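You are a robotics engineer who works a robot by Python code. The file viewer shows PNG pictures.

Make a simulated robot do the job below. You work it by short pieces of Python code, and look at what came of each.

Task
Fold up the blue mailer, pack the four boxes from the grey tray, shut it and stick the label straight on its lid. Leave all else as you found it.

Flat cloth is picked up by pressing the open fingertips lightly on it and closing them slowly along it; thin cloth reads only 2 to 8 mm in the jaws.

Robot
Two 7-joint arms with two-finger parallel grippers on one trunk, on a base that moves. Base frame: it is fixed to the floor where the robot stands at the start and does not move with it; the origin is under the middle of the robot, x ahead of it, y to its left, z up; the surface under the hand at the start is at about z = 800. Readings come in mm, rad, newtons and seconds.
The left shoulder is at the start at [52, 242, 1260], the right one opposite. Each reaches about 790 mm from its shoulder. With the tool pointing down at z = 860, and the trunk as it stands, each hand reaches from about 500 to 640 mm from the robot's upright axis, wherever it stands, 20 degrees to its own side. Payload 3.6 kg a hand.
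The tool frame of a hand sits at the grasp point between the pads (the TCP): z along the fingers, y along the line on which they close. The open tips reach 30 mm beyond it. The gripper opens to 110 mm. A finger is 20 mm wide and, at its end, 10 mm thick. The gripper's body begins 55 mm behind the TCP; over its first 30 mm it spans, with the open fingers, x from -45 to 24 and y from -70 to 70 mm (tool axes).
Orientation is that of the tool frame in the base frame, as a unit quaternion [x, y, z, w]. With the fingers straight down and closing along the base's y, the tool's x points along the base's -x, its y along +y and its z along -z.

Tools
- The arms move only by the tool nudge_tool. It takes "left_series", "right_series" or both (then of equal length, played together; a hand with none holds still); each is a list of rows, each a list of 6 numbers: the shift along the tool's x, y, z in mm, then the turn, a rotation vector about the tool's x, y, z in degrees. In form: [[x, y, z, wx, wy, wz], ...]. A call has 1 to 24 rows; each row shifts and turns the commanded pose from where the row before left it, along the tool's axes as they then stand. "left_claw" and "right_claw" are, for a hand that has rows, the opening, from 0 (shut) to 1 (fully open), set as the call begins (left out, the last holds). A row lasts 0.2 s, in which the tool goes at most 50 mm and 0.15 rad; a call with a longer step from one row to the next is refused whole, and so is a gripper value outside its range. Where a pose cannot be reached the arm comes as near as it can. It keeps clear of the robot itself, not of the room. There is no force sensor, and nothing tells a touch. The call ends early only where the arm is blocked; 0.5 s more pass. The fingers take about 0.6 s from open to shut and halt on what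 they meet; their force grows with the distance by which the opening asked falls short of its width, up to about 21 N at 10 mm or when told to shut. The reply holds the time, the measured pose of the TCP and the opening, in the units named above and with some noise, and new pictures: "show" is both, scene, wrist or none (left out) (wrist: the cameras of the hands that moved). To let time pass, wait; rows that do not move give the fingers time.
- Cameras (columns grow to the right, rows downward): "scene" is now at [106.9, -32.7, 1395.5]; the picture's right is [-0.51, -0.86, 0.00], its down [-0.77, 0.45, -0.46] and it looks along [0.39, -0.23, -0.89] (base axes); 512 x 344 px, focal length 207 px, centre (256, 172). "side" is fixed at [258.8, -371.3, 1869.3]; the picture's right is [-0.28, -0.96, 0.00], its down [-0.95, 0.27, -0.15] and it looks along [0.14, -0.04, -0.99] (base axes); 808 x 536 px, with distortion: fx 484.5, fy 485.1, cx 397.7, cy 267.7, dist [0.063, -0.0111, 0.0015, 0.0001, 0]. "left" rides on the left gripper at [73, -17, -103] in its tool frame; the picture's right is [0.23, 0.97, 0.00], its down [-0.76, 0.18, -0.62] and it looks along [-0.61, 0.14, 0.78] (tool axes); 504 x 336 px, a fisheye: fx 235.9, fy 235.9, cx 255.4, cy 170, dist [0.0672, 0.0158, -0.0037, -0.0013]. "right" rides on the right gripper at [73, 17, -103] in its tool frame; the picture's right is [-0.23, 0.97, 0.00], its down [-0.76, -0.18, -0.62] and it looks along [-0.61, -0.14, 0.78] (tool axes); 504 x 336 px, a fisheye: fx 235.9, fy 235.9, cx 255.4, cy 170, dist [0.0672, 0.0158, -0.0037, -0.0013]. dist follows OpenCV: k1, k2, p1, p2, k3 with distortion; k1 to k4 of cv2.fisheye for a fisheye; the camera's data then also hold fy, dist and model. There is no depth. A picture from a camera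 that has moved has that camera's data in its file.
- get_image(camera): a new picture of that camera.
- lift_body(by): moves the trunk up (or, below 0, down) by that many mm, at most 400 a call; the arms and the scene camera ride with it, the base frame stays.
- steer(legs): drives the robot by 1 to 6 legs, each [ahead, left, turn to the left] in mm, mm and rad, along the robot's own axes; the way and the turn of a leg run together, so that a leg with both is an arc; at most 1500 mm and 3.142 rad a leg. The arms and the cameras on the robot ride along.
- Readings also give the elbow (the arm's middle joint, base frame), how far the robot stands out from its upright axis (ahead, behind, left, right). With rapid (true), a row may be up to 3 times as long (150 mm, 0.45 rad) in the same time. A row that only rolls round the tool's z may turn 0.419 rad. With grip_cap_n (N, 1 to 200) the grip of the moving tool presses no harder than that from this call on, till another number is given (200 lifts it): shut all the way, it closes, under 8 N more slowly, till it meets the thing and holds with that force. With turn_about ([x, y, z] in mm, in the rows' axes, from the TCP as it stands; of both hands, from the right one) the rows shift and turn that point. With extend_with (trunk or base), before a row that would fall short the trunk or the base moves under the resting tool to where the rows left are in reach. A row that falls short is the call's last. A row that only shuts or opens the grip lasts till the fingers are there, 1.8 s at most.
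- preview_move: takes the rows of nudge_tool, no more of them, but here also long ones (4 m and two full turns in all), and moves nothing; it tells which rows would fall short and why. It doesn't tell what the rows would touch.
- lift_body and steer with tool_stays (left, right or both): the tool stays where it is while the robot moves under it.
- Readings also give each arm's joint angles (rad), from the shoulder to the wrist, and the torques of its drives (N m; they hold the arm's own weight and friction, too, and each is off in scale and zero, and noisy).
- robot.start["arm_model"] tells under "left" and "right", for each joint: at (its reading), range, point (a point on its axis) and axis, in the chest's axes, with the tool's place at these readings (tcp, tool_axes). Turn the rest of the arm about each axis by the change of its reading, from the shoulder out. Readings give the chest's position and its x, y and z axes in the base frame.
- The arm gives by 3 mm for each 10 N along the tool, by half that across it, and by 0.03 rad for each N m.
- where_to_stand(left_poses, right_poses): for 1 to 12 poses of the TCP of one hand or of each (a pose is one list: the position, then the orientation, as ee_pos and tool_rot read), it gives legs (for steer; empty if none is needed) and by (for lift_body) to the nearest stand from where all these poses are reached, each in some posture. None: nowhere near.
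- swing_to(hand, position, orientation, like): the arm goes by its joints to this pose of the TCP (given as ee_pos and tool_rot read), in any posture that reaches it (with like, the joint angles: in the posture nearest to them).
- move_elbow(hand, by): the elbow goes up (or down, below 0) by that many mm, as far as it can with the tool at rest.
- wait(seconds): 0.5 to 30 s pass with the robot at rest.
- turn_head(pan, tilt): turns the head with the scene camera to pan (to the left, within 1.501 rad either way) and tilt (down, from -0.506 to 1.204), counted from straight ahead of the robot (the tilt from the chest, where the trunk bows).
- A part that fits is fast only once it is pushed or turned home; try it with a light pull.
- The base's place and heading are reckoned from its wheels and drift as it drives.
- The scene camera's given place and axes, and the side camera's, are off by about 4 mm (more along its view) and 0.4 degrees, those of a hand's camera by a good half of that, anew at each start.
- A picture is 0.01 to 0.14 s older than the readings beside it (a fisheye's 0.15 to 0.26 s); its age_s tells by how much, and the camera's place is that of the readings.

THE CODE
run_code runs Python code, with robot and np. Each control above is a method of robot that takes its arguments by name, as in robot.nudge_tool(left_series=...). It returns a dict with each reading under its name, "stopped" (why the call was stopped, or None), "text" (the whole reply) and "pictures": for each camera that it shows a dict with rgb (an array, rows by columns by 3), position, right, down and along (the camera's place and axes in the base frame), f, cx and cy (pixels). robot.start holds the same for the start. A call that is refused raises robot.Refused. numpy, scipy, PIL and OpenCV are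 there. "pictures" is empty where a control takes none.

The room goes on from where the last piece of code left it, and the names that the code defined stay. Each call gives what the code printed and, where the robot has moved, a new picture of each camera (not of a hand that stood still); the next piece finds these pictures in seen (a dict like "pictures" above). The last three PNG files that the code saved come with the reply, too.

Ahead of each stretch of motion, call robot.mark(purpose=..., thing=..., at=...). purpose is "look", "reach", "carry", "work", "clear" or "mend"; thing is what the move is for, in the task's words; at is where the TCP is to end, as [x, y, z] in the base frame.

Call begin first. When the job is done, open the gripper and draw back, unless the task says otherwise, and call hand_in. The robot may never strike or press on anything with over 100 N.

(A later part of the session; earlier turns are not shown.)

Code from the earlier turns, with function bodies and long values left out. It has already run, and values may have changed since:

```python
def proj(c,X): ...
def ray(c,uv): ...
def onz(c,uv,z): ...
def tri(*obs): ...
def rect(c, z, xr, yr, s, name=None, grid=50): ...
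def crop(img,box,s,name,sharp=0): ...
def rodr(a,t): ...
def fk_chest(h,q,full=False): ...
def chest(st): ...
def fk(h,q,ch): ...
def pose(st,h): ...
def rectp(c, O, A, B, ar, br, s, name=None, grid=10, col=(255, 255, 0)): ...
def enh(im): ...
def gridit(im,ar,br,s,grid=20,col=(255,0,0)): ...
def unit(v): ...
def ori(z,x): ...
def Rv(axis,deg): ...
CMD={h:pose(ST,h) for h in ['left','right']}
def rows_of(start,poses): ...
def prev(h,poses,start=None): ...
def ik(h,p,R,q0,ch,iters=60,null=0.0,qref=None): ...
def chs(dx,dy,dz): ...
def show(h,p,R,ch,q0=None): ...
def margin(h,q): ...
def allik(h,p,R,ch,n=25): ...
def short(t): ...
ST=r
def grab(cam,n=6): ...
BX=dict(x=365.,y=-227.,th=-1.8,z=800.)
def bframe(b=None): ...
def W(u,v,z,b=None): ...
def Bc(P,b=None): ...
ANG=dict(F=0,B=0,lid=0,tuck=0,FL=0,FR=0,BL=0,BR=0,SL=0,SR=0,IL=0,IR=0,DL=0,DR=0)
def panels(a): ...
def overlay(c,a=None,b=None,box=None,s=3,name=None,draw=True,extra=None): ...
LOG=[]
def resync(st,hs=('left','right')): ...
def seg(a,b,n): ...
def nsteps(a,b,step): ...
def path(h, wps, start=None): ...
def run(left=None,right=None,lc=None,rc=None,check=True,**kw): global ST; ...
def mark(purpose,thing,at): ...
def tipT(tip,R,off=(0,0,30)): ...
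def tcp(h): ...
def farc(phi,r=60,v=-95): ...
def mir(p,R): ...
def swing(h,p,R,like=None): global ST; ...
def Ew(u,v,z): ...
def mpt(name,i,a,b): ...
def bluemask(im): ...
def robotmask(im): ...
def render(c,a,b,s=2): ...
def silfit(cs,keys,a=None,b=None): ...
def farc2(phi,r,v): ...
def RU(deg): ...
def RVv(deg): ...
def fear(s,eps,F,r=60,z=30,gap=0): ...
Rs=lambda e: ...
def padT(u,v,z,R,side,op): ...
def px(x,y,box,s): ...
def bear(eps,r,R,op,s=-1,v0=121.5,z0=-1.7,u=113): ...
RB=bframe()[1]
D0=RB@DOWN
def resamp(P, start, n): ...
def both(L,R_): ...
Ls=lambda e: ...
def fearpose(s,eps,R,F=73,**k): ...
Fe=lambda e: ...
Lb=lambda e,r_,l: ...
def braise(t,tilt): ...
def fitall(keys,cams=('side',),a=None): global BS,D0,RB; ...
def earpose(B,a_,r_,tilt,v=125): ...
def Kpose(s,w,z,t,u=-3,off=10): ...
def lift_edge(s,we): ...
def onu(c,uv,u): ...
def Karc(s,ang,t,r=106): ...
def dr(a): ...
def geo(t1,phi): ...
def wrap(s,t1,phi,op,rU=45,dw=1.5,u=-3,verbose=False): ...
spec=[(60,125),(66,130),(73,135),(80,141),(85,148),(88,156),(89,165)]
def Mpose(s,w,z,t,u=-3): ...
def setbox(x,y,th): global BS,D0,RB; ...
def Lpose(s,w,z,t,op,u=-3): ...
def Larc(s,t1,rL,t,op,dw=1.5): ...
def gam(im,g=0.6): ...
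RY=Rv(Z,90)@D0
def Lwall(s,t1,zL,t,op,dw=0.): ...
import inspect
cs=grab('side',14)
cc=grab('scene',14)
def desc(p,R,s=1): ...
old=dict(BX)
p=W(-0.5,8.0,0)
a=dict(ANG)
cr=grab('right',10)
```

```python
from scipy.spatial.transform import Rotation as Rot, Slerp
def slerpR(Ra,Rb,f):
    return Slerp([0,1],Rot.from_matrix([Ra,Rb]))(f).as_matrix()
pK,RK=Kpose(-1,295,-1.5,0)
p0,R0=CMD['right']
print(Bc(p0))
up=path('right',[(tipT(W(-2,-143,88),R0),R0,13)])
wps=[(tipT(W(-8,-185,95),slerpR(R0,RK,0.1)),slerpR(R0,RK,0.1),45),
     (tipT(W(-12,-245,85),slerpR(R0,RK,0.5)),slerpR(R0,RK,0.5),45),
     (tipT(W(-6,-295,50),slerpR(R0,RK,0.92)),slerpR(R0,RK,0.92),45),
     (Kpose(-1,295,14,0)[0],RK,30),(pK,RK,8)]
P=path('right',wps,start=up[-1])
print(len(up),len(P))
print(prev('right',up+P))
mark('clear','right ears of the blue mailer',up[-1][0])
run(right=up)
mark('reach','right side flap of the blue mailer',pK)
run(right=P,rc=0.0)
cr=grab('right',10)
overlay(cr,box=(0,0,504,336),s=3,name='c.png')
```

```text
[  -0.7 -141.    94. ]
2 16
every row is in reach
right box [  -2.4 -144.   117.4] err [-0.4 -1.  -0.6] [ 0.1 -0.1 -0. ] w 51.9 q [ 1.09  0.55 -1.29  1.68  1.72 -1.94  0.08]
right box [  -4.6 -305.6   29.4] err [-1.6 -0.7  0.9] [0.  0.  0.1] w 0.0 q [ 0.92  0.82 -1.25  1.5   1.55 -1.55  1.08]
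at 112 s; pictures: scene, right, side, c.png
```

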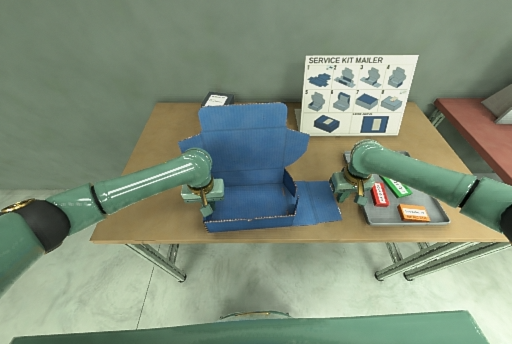

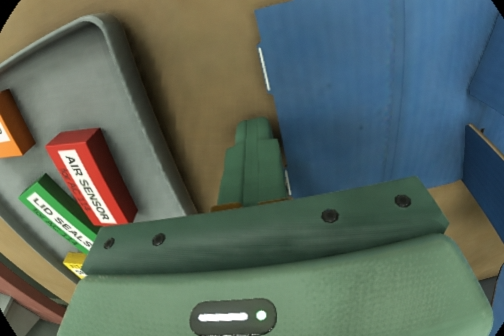

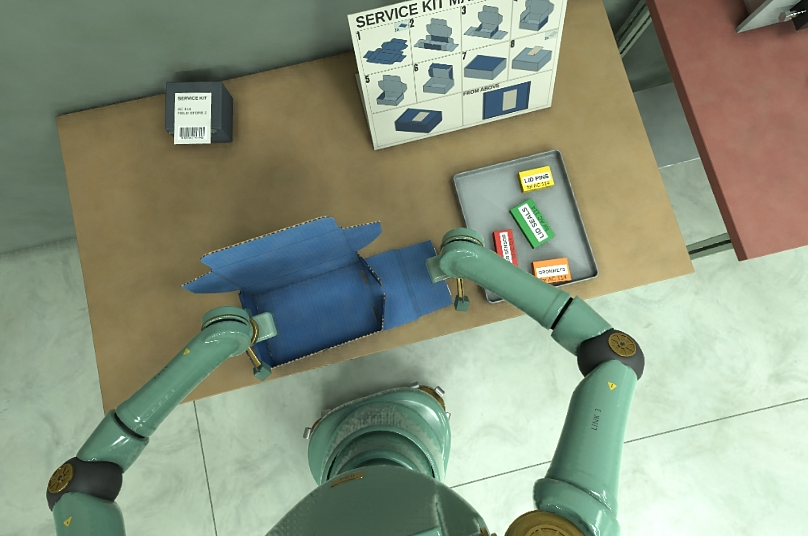

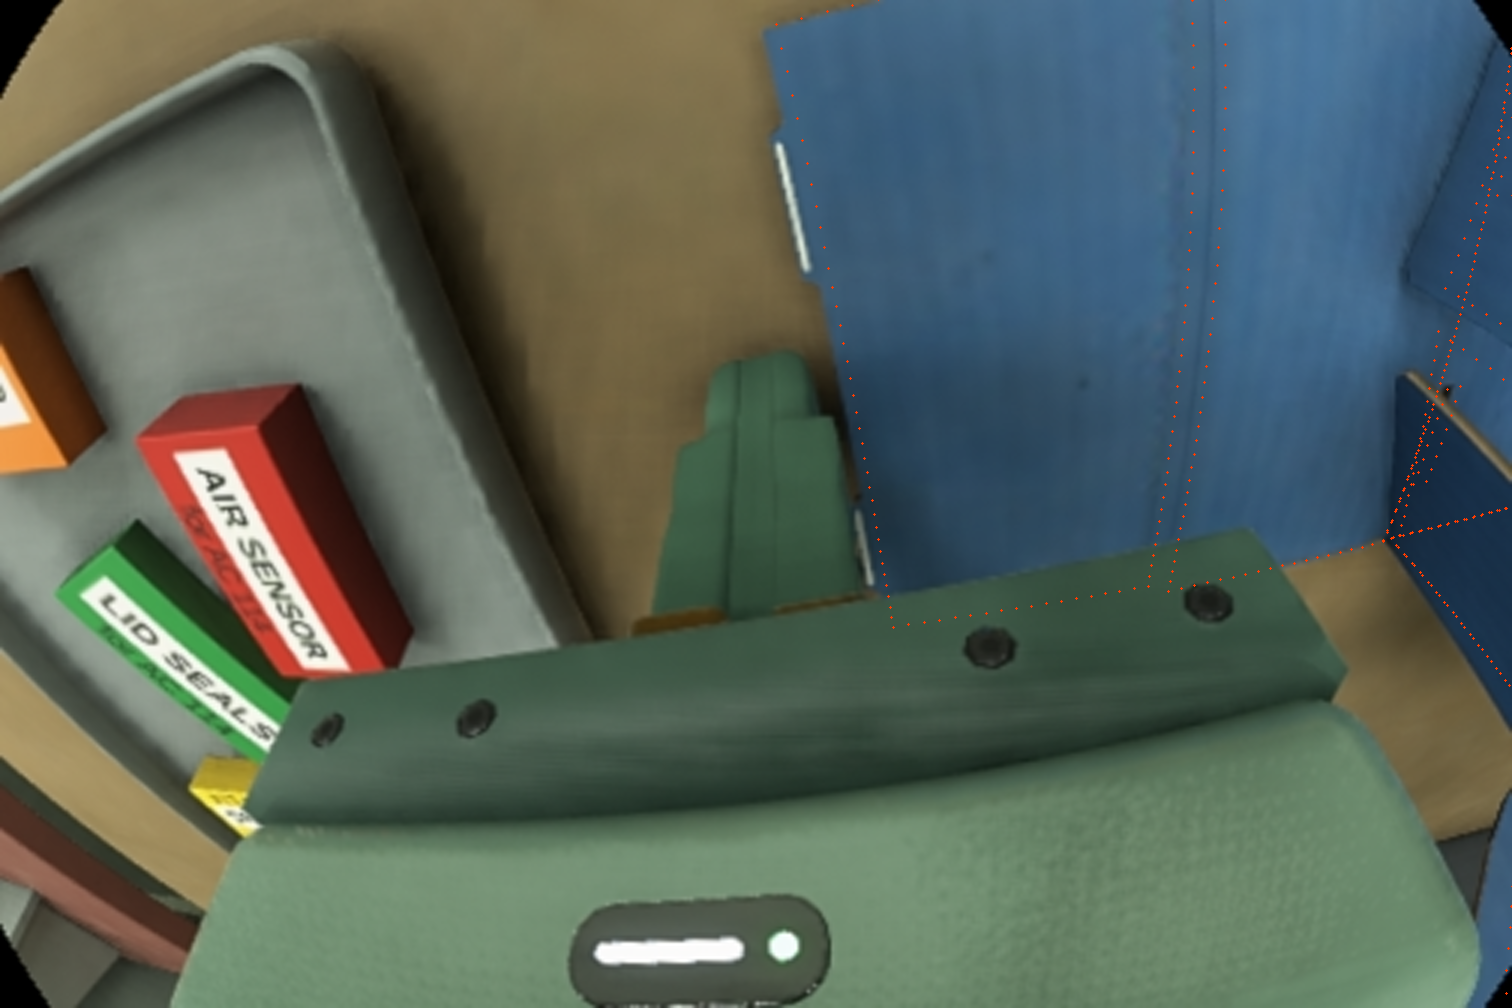

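```python
cs=grab('side',14); cc=grab('scene',14); cr=grab('right',14)
crop(gam(cs['rgb'],0.7),(335,235,435,345),9,'a.png')
crop(gam(cr['rgb'],0.7),(424,40,504,200),7,'b.png')
crop(gam(cr['rgb'],0.7),(215,70,315,170),9,'c.png')
for nm,tip in [('Kcorner',(10,-10,30)),('Kc2',(10,10,30)),('mid',(10,0,30))]:
    p,R=pose('right') if 'pose' in globals() and callable(pose) and pose.__code__.co_argcount==1 else (None,None)
    if p is not None: print(nm, proj(cr,p+R@np.array(tip)), Bc(p+R@np.array(tip)))
```

```text
at 112 s; pictures: a.png, b.png, c.png
```

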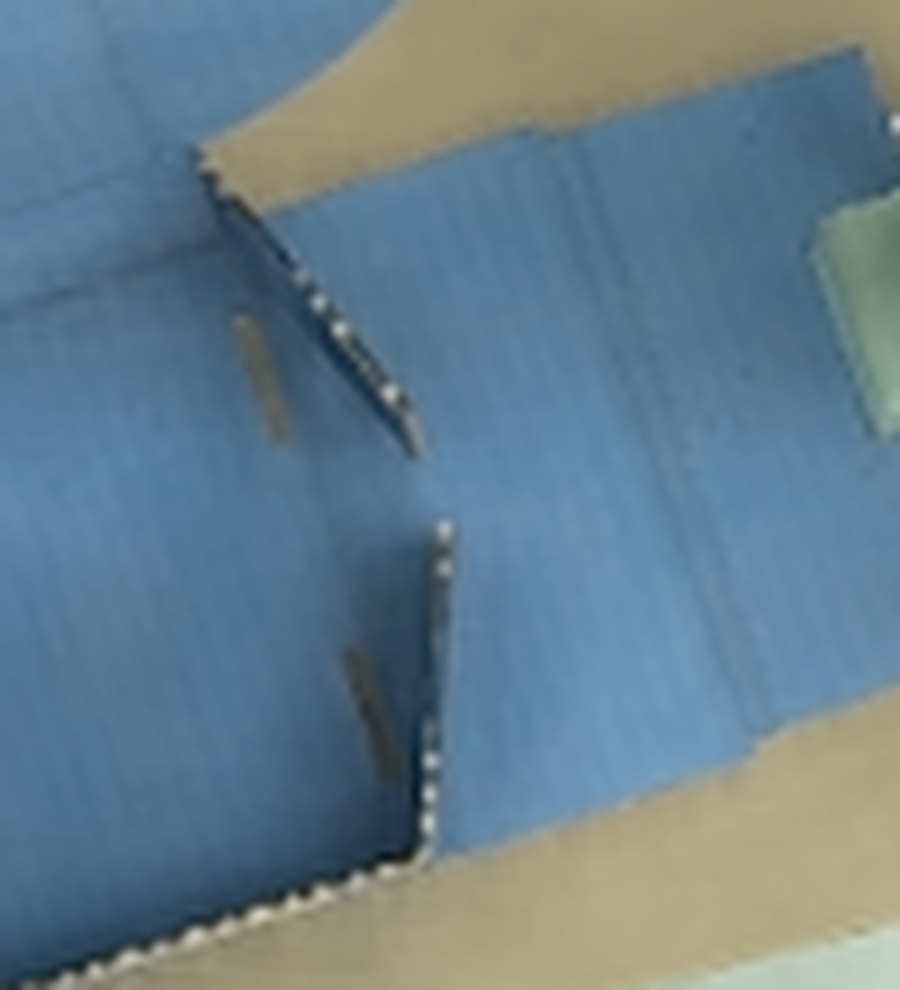

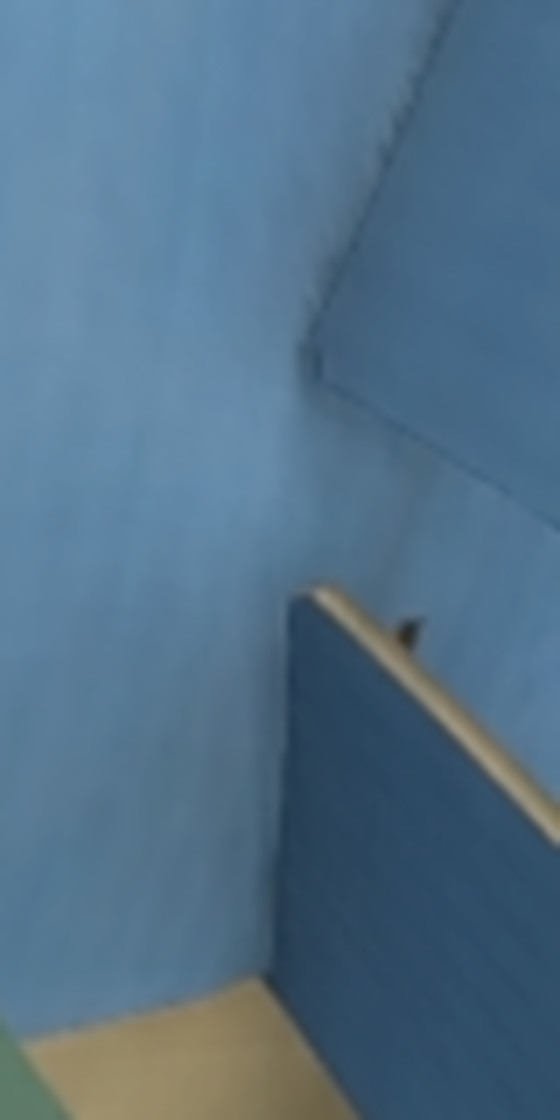

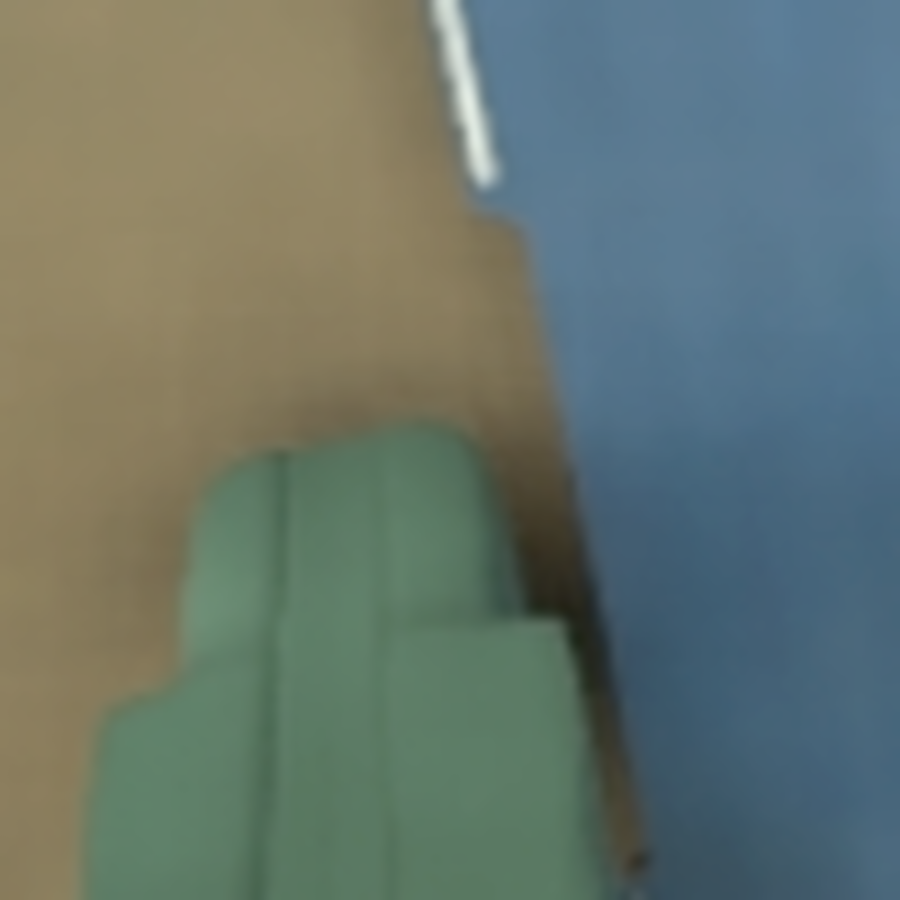

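```python
bs=(335,235,435,345); br=(424,40,504,200); bf=(215,70,315,170)
def bS(P): return np.round(Bc(P,BS),1)
for nm,xy,z in [('front ear top tip',(445,520),877),('front hinge top',(428,858),877),('back ear top tip',(422,455),882),('back hinge top',(200,152),877),('slot a',(240,315),802),('slot b',(285,445),802),('slot c',(350,645),802),('slot d',(392,778),802)]:
    print(nm,bS(onz(cs,px(*xy,bs,9),z)))
for nm,xy in [('front ear low tip',(305,355)),('back ear low tip',(300,595))]:
    for z in (803,806,809,812,815):
        print(nm,z,np.round(Bc(onz(cr,px(*xy,br,7),z)),1))
print('back corner',np.round(Bc(onz(cr,px(265,975,br,7),802)),1))
for xy in [(525,235),(565,420),(600,600)]:
    print('edge',np.round(Bc(onz(cr,px(*xy,bf,9),803)),1))
for xy in [(480,440),(200,480),(330,440)]:
    print('finger',np.round(Bc(onz(cr,px(*xy,bf,9),802)),1))
p=np.array(ST['right_ee_pos']); R=Rot.from_quat(ST['right_tool_rot']).as_matrix()
for t in [(10,10,30),(10,-10,30),(10,0,30),(10,10,3),(10,14,3)]:
    q=proj(cr,p+R@np.array(t)); print(t,np.round(Bc(p+R@np.array(t)),1), np.round((np.array(q).ravel()[:2]+0.5-np.array(bf[:2]))*9))
```

```text
front ear top tip [ -12.  -155.1   76. ]
front hinge top [ -83.4 -127.9   76. ]
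back ear top tip [   3.2 -154.7   81. ]
back hinge top [  86.9 -127.8   76. ]
slot a [  60.1 -123.1    1. ]
slot b [  25.8 -123.8    1. ]
slot c [ -26. -124.    1.]
slot d [ -59.9 -123.8    1. ]
front ear low tip 803 [ -10.4 -154.5    2. ]
front ear low tip 806 [ -11.9 -157.6    5. ]
front ear low tip 809 [ -13.4 -160.7    8. ]
front ear low tip 812 [ -15.  -163.8   11. ]
front ear low tip 815 [ -16.5 -166.9   14. ]
back ear low tip 803 [  18.3 -146.6    2. ]
back ear low tip 806 [  16.1 -149.8    5. ]
back ear low tip 809 [  14.  -153.1    8. ]
back ear low tip 812 [  11.8 -156.4   11. ]
back ear low tip 815 [   9.6 -159.7   14. ]
back corner [  79.3 -128.7    1. ]
edge [ -26.1 -290.4    2. ]
edge [ -12.5 -290.3    2. ]
edge [   1.9 -290.3    2. ]
finger [ -11.8 -296.2    1. ]
finger [ -13.2 -315.7    1. ]
finger [ -14.1 -306.2    1. ]
(10, 10, 30) [ -14.6 -295.6   -0.6] [480. 392.]
(10, -10, 30) [ -14.6 -315.6   -0.6] [197. 452.]
(10, 0, 30) [ -14.6 -305.6   -0.6] [337. 421.]
(10, 10, 3) [ -14.6 -295.6   26.4] [501. 589.]
(10, 14, 3) [ -14.7 -291.6   26.4] [569. 576.]
at 112 s; pictures: none, as the robot has not moved
```

```python
pe,Re=Mpose(1,126,15,0)
mark('clear','left wall of the blue mailer',pe)
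run(left=path('left',[(*Mpose(1,126,4.8,0),8)]))
run(left=path('left',[(pe,Re,4)]),lc=52/110)
cl=grab('left',14)
crop(gam(cl['rgb'],0.55),(235,10,305,120),9,'a.png')
crop(gam(cl['rgb'],0.7),(150,0,450,230),4.5,'b.png')
cs=grab('side',14)
crop(gam(cs['rgb'],0.6),(230,280,300,370),11,'c.png')
```

```text
left box [ -2.2 126.   34.3] err [ 0.8 -0.  -0.5] [-0.1 -0.3 -0. ] w 9.0 q [ 0.97  0.48 -1.35  1.53  1.49 -1.72  1.59]
left box [ -3.6 126.8  44.3] err [-0.6  0.8 -0.7] [-0.2 -0.  -0. ] w 51.8 q [ 0.99  0.48 -1.35  1.56  1.52 -1.75  1.61]
at 114 s; pictures: scene, left, side, a.png, b.png, c.png
```

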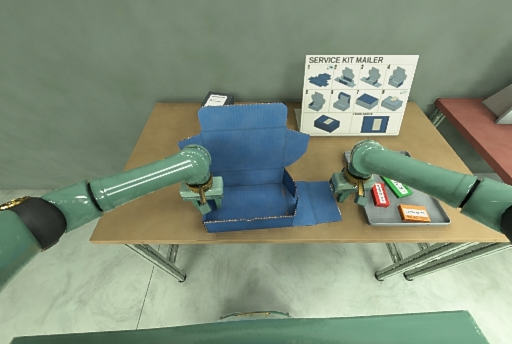

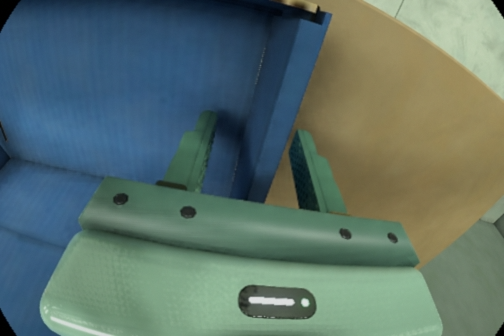

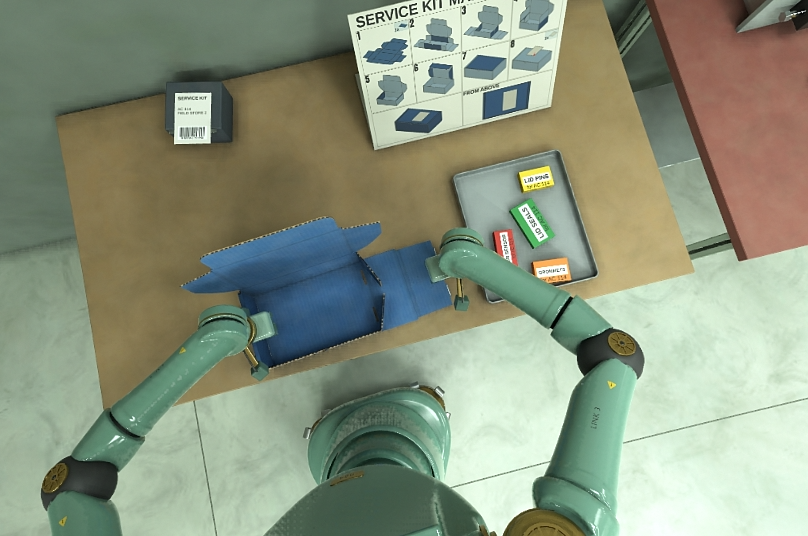

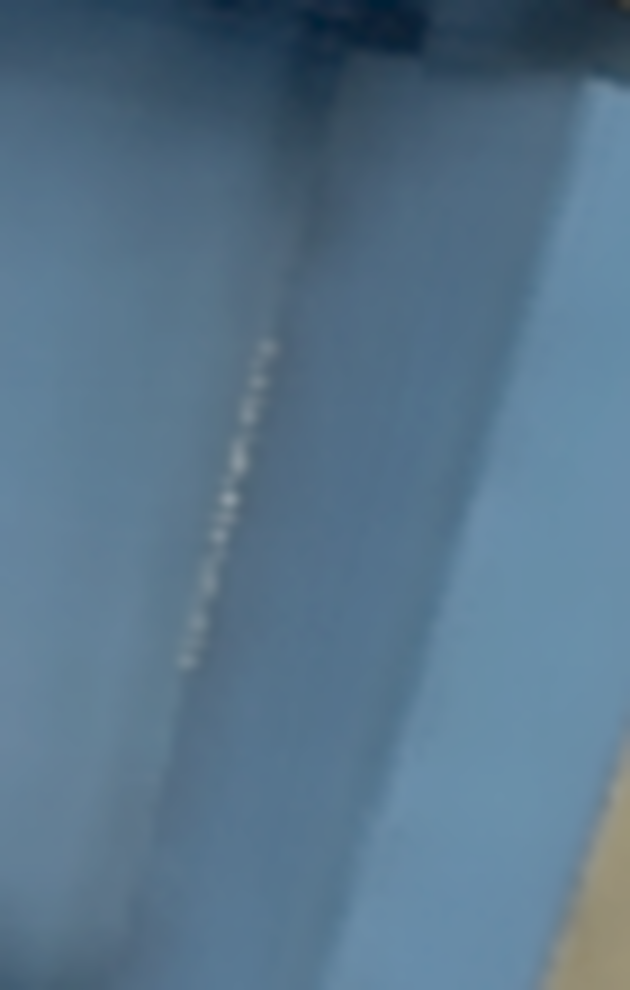

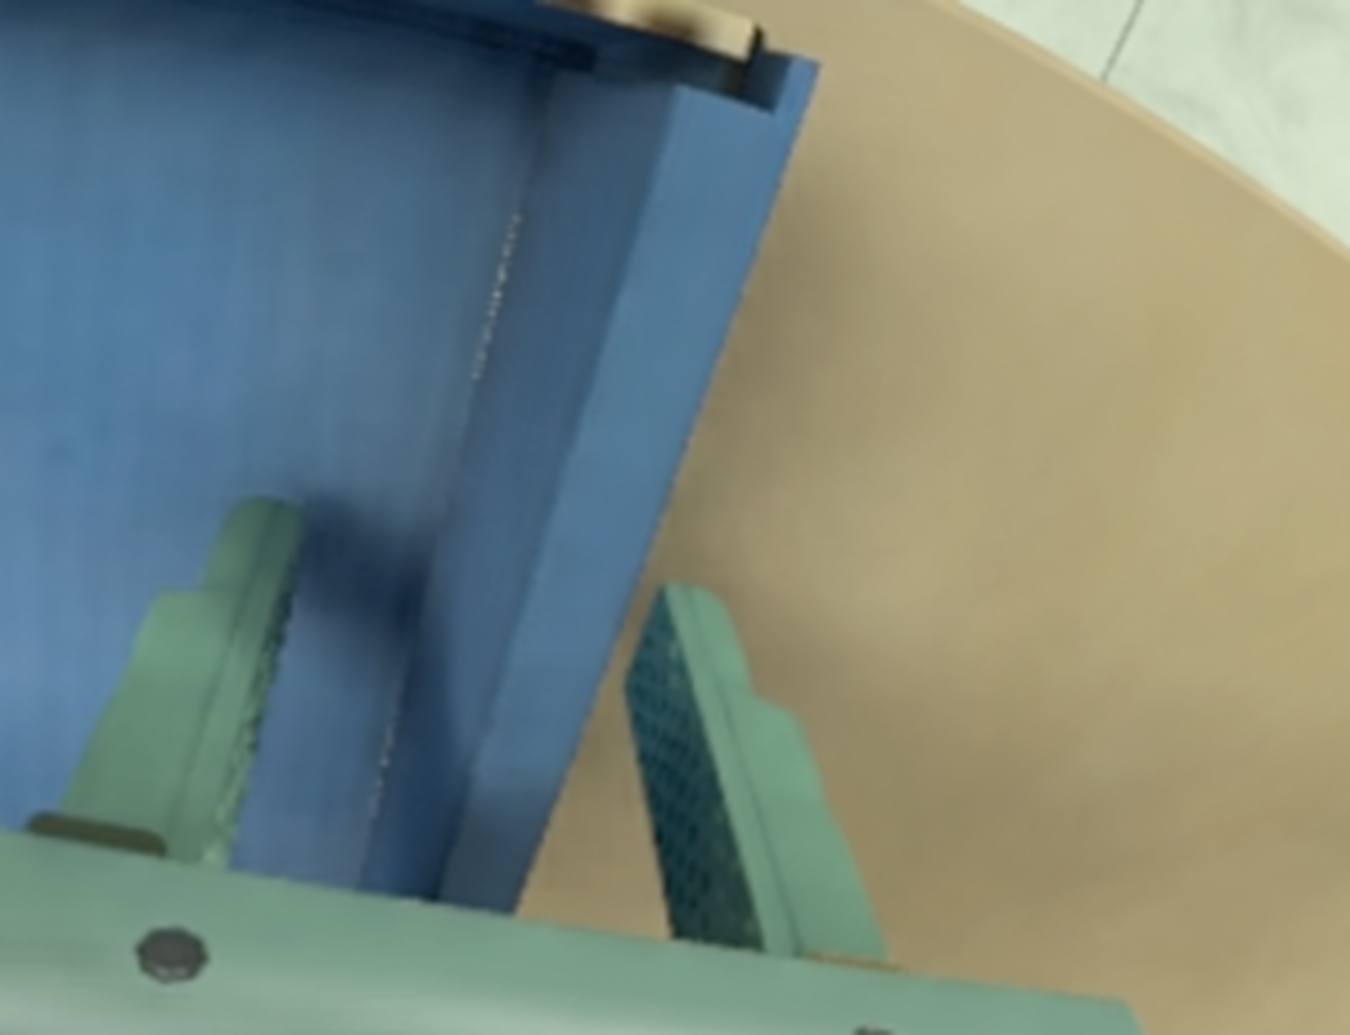

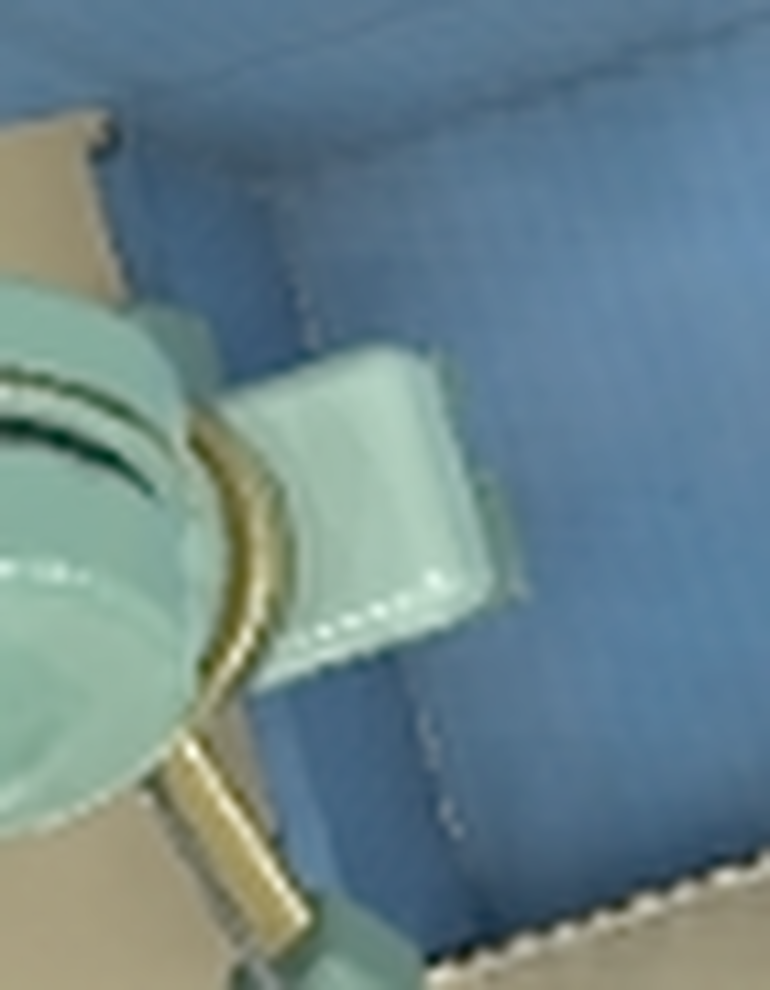

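```python
RYL=Rv([0,0,1],-90)@D0
print(np.round(RYL,2))
p0,R0=CMD['left']
wps=[(tipT(W(-3,126,85),R0),R0,40),
     (tipT(W(-6,100,108),R0),slerpR(R0,RYL,0.08),40),
     (tipT(W(-6,-115,108),R0),slerpR(R0,RYL,0.95),45),
     (tipT(W(-1,-147,92),RYL),RYL,35)]
P=path('left',wps)
print(len(P),prev('left',P))
mark('reach','right ears of the blue mailer',tipT(W(-1,-147,70.5),RYL))
run(left=P)
cl=grab('left',10)
a=dict(ANG); a.update(F=91,B=86,FR=69,BR=69.5); ANG.update(a)
overlay(cl,box=(0,0,504,336),s=3,name='c.png',extra=None)
```

```text
[[-0.03  1.    0.  ]
 [ 1.    0.03  0.  ]
 [ 0.    0.   -1.  ]]
15 every row is in reach
left box [  -2.8 -145.8  122.5] err [-1.8  1.2  0.5] [ 0.2 -0.1 -0. ] w 51.8 q [ 1.19 -0.37 -1.32  0.78  1.56 -1.87  0.16]
at 117 s; pictures: scene, left, side, c.png
```

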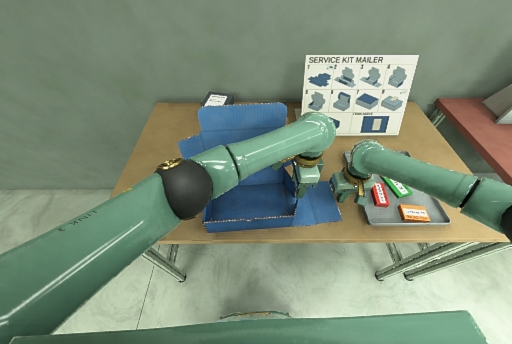

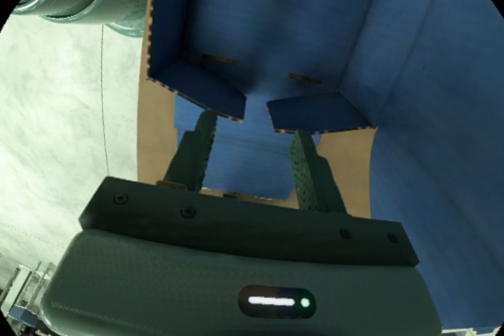

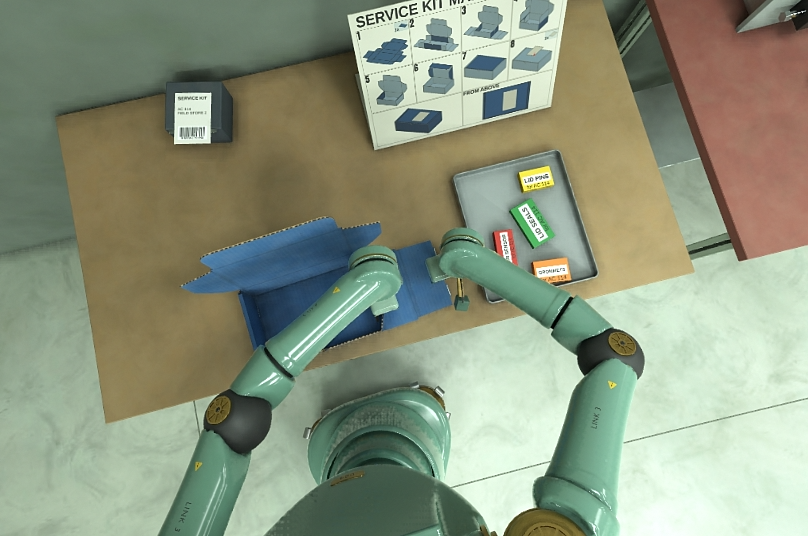

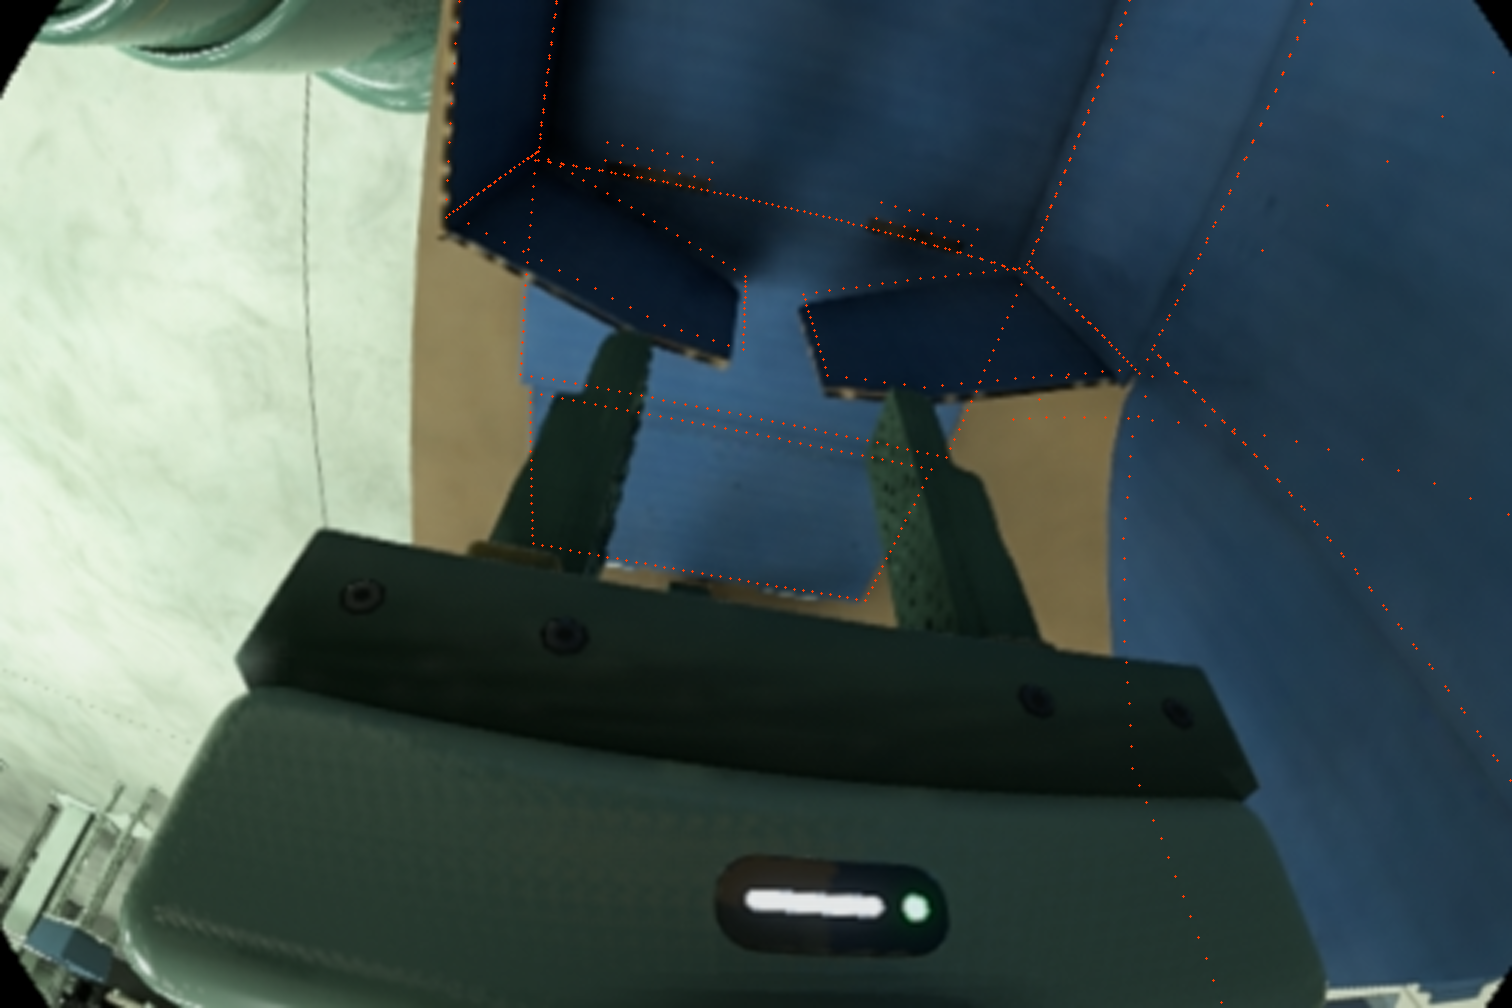

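```python
mark('work','right ears of the blue mailer (draw in and pin)',tipT(W(-1,-124.5,65),RYL))
run(left=path('left',[(tipT(W(-0.5,-148,80),RYL),RYL,14),(tipT(W(-0.5,-148,70.5),RYL),RYL,5)]))
run(left=path('left',[(tipT(W(-0.5,-124.5,70.5),RYL),RYL,8)]),lc=47/110)
cl=grab('left',10)
a=dict(ANG); a.update(F=91,B=90,FR=90,BR=90); ANG.update(a)
crop(gam(cl['rgb'],0.55),(130,30,400,200),5,'c.png')
cr=grab('right',10)
overlay(cr,box=(330,0,504,260),s=4,name='b.png')
```

```text
left box [  -2.1 -148.8  103.7] err [-1.6 -0.8  3.2] [-0.3 -0.3 -0. ] w 51.4 q [ 1.17 -0.4  -1.33  0.7   1.51 -1.79  0.09]
left box [  -3.3 -125.9  103.3] err [-2.8 -1.5  2.8] [-0.4 -0.2 -0.3] w 46.8 q [ 1.14 -0.29 -1.33  0.88  1.53 -1.85  0.16]
at 119 s; pictures: scene, left, side, c.png, b.png
```

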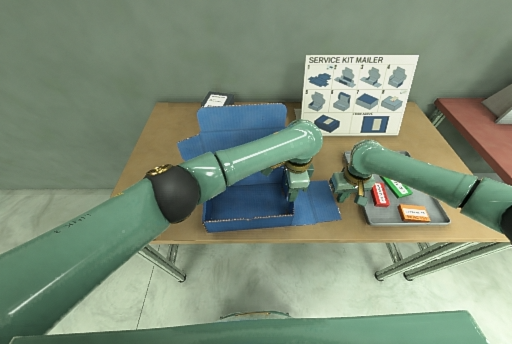

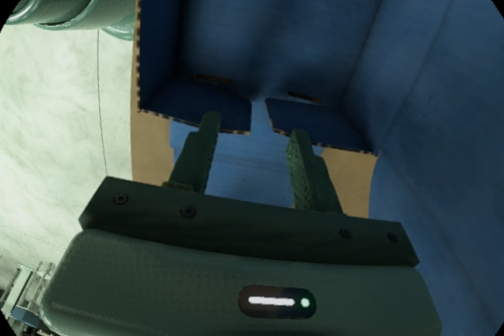

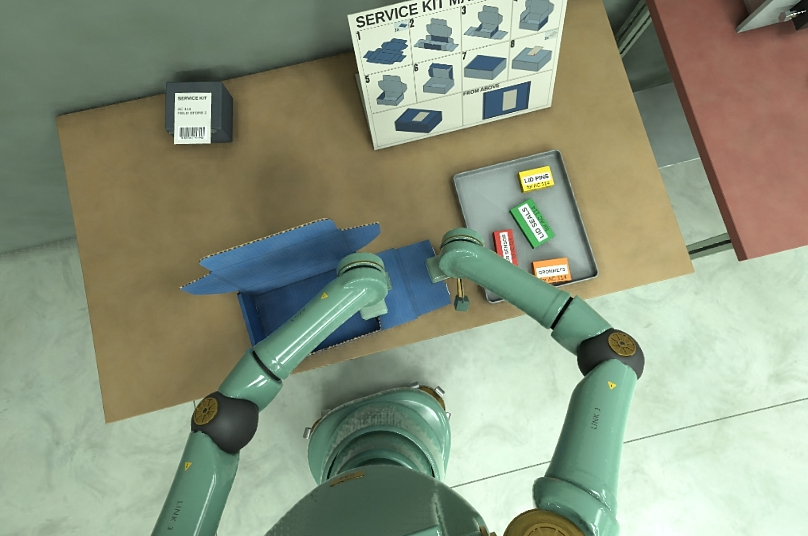

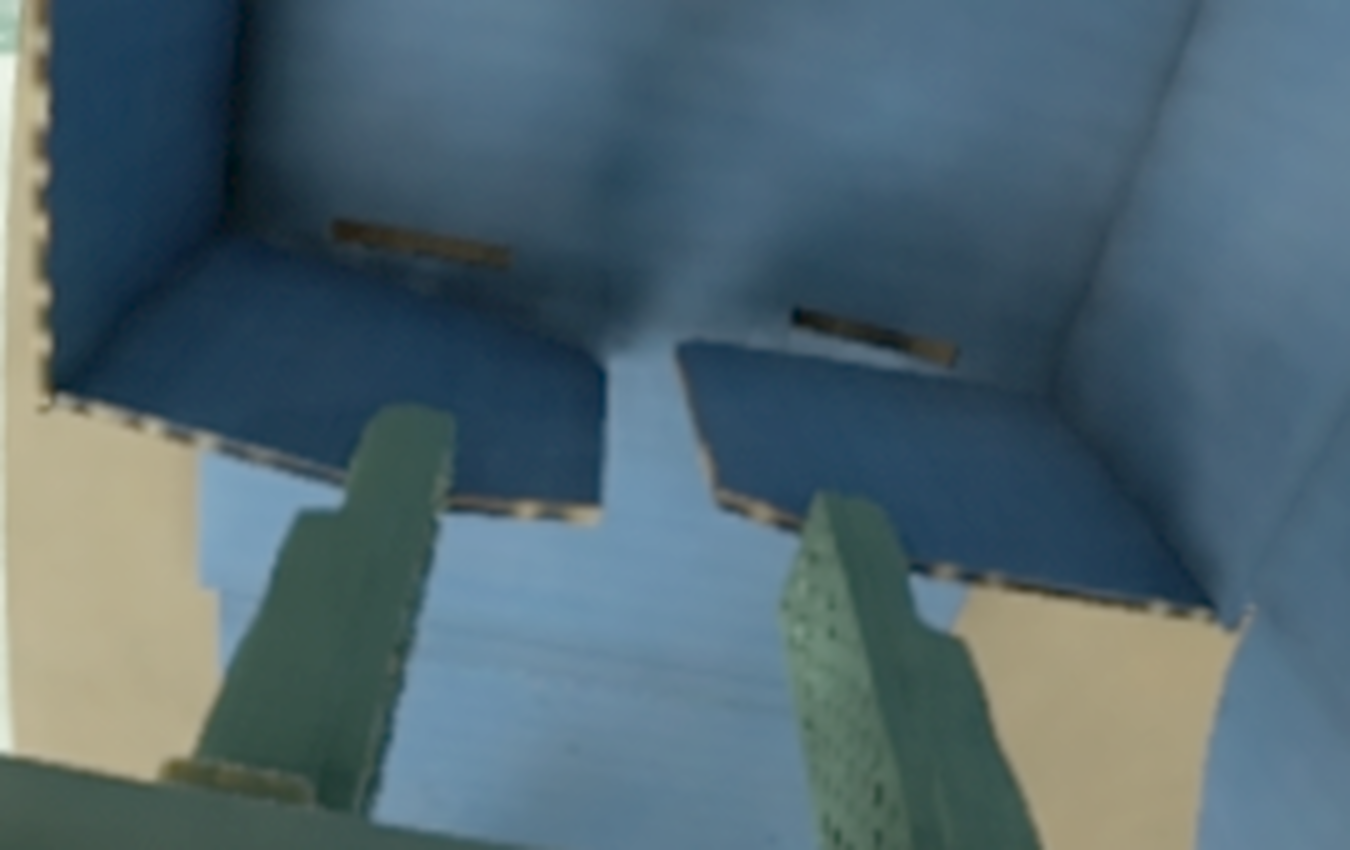

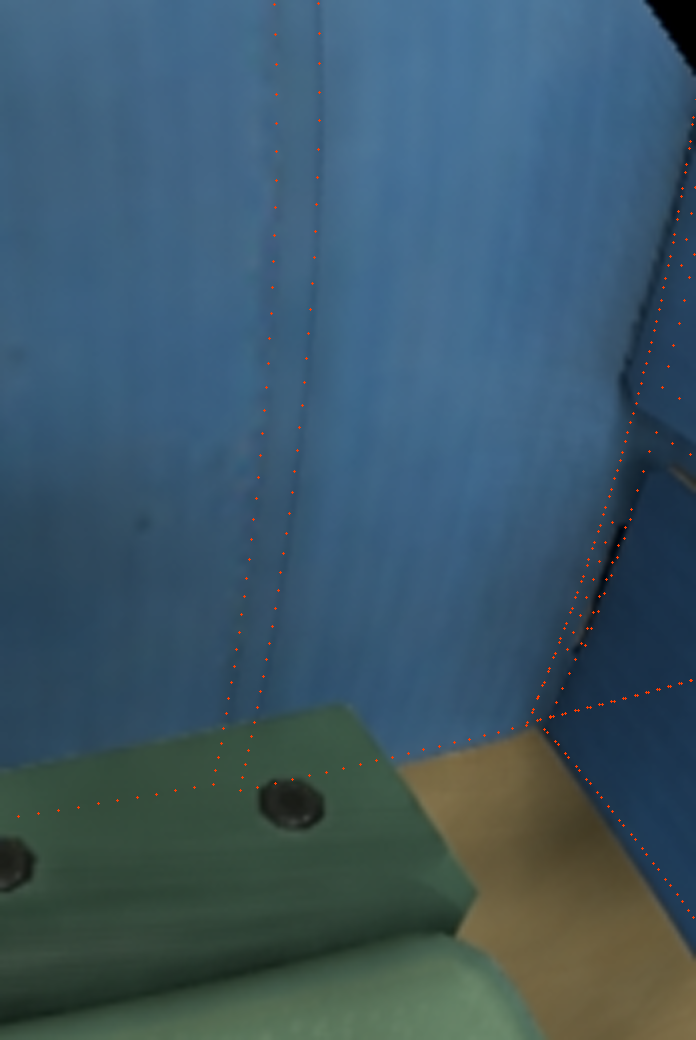

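```python
run(left=path('left',[(tipT(W(-0.5,-119.5,70.8),RYL),RYL,5),(tipT(W(0.5,-120,66.0),RYL),RYL,5)]))
cl=grab('left',10)
crop(gam(cl['rgb'],0.55),(130,30,400,200),5,'c.png')
cr=grab('right',10)
overlay(cr,box=(200,0,504,260),s=4,name='b.png')
def edge_w(c,s,us,w0,w1,z=803):
    out=[]
    for u in us:
        ws=np.arange(w0,w1,0.1)
        pts=np.array([np.ravel(proj(c,W(u,s*w,z-801)))[:2] for w in ws])
        from scipy.ndimage import map_coordinates
        im=c['rgb'].astype(float); d=im[...,2]-im[...,0]
        v=map_coordinates(d,[pts[:,1],pts[:,0]],order=1)
        th=(v[:15].mean()+v[-15:].mean())/2
        i=np.argmax(v<th); out.append(round(ws[i],1))
    return out
print(edge_w(cr,-1,[-70,-66,-24,-18,-12,-6],280,294))
```

```text
left box [  -1.5 -120.7  103.4] err [-2.  -0.8  7.4] [-0.3 -0.2 -0.3] w 45.7 q [ 1.14 -0.28 -1.33  0.89  1.53 -1.85  0.16]
[np.float64(286.7), np.float64(286.7), np.float64(286.5), np.float64(286.3), np.float64(286.1), np.float64(285.9)]
at 120 s; pictures: scene, left, side, c.png, b.png
```

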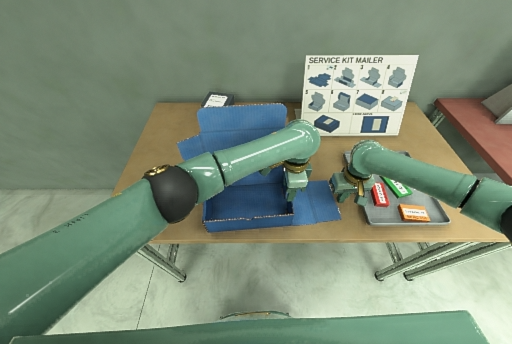

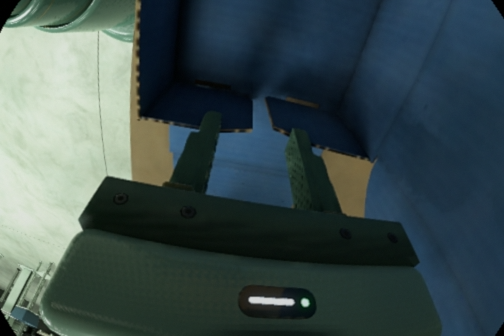

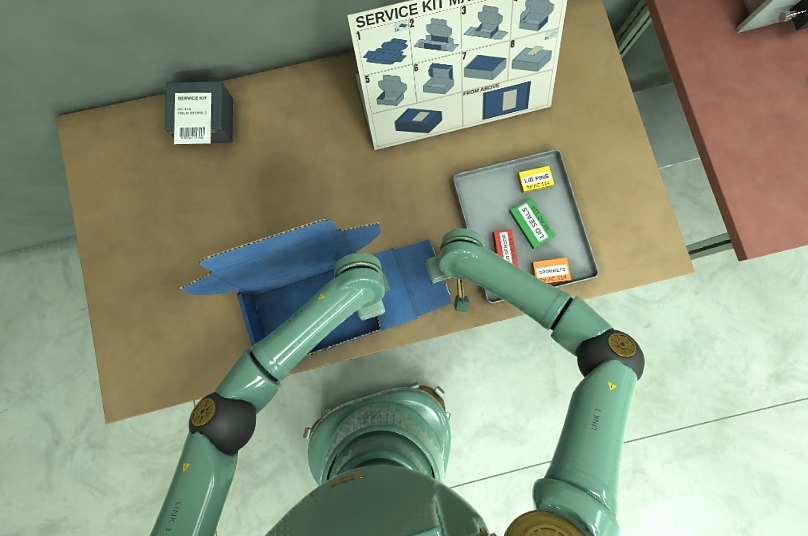

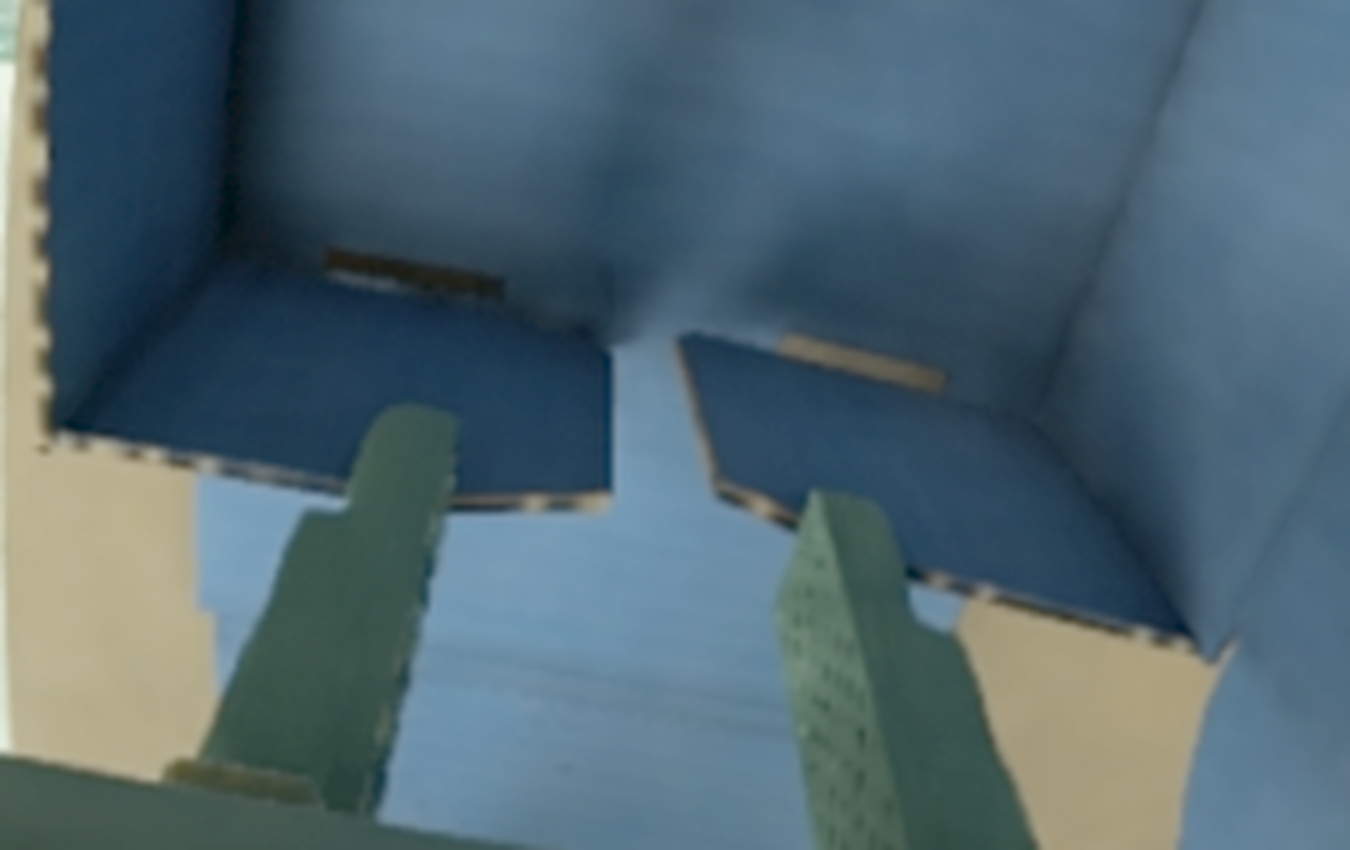

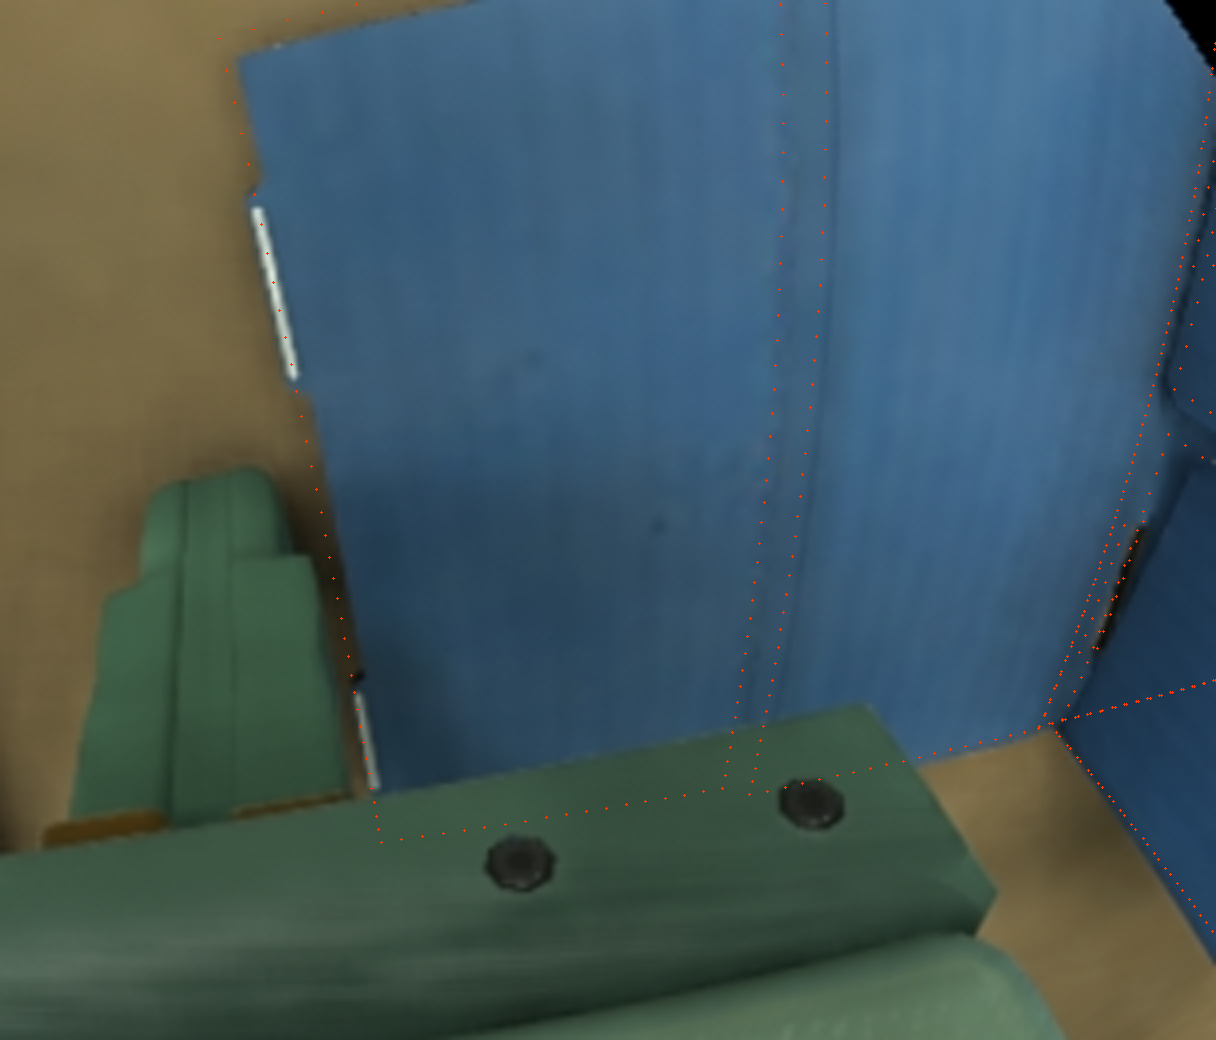

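```python
e=W(1.0,-285.9,0); th=2.35
o=e+Rv([0,0,1],th)@np.array([0,288,0]); setbox(o[0],o[1],th); print(BX)
LE=lift_edge(-1,288.0)
for x in LE: print(desc(x[0],x[1],-1), x[2:] )
print('now',desc(*CMD['right'],-1), 'left',Bc(CMD['left'][0]))
Ks=[(274,37,41),(269,39,47),(261,43,53),(250,50,58),(238,57,60),(226,64,62),(213,71,64)]
KP=[Kpose(-1,*k) for k in Ks]
print(prev('right',[x[:2] for x in LE]+KP))
```

```text
{'x': np.float64(367.146834397312), 'y': np.float64(-215.96426499859757), 'th': 2.35, 'z': 801.0}
[ -3.  299.5  -2.2   0. ] ()
[ -3.  296.5  -2.2   0. ] ()
[ -3.  295.4   1.1   0. ] ()
[ -3.  295.1   5.6   1. ] ()
[ -3.  294.3  10.2   5. ] ()
[ -3.  292.7  15.4  12. ] ()
[ -3.  290.3  20.4  20. ] ()
[ -3.  287.2  25.3  28. ] ()
[ -3.  283.5  30.2  35. ] ()
now [ -4.1 307.1  -1.5   0. ] left [   0.65820327 -122.10055224   96.        ]
every row is in reach
at 120 s; pictures: scene, side
```

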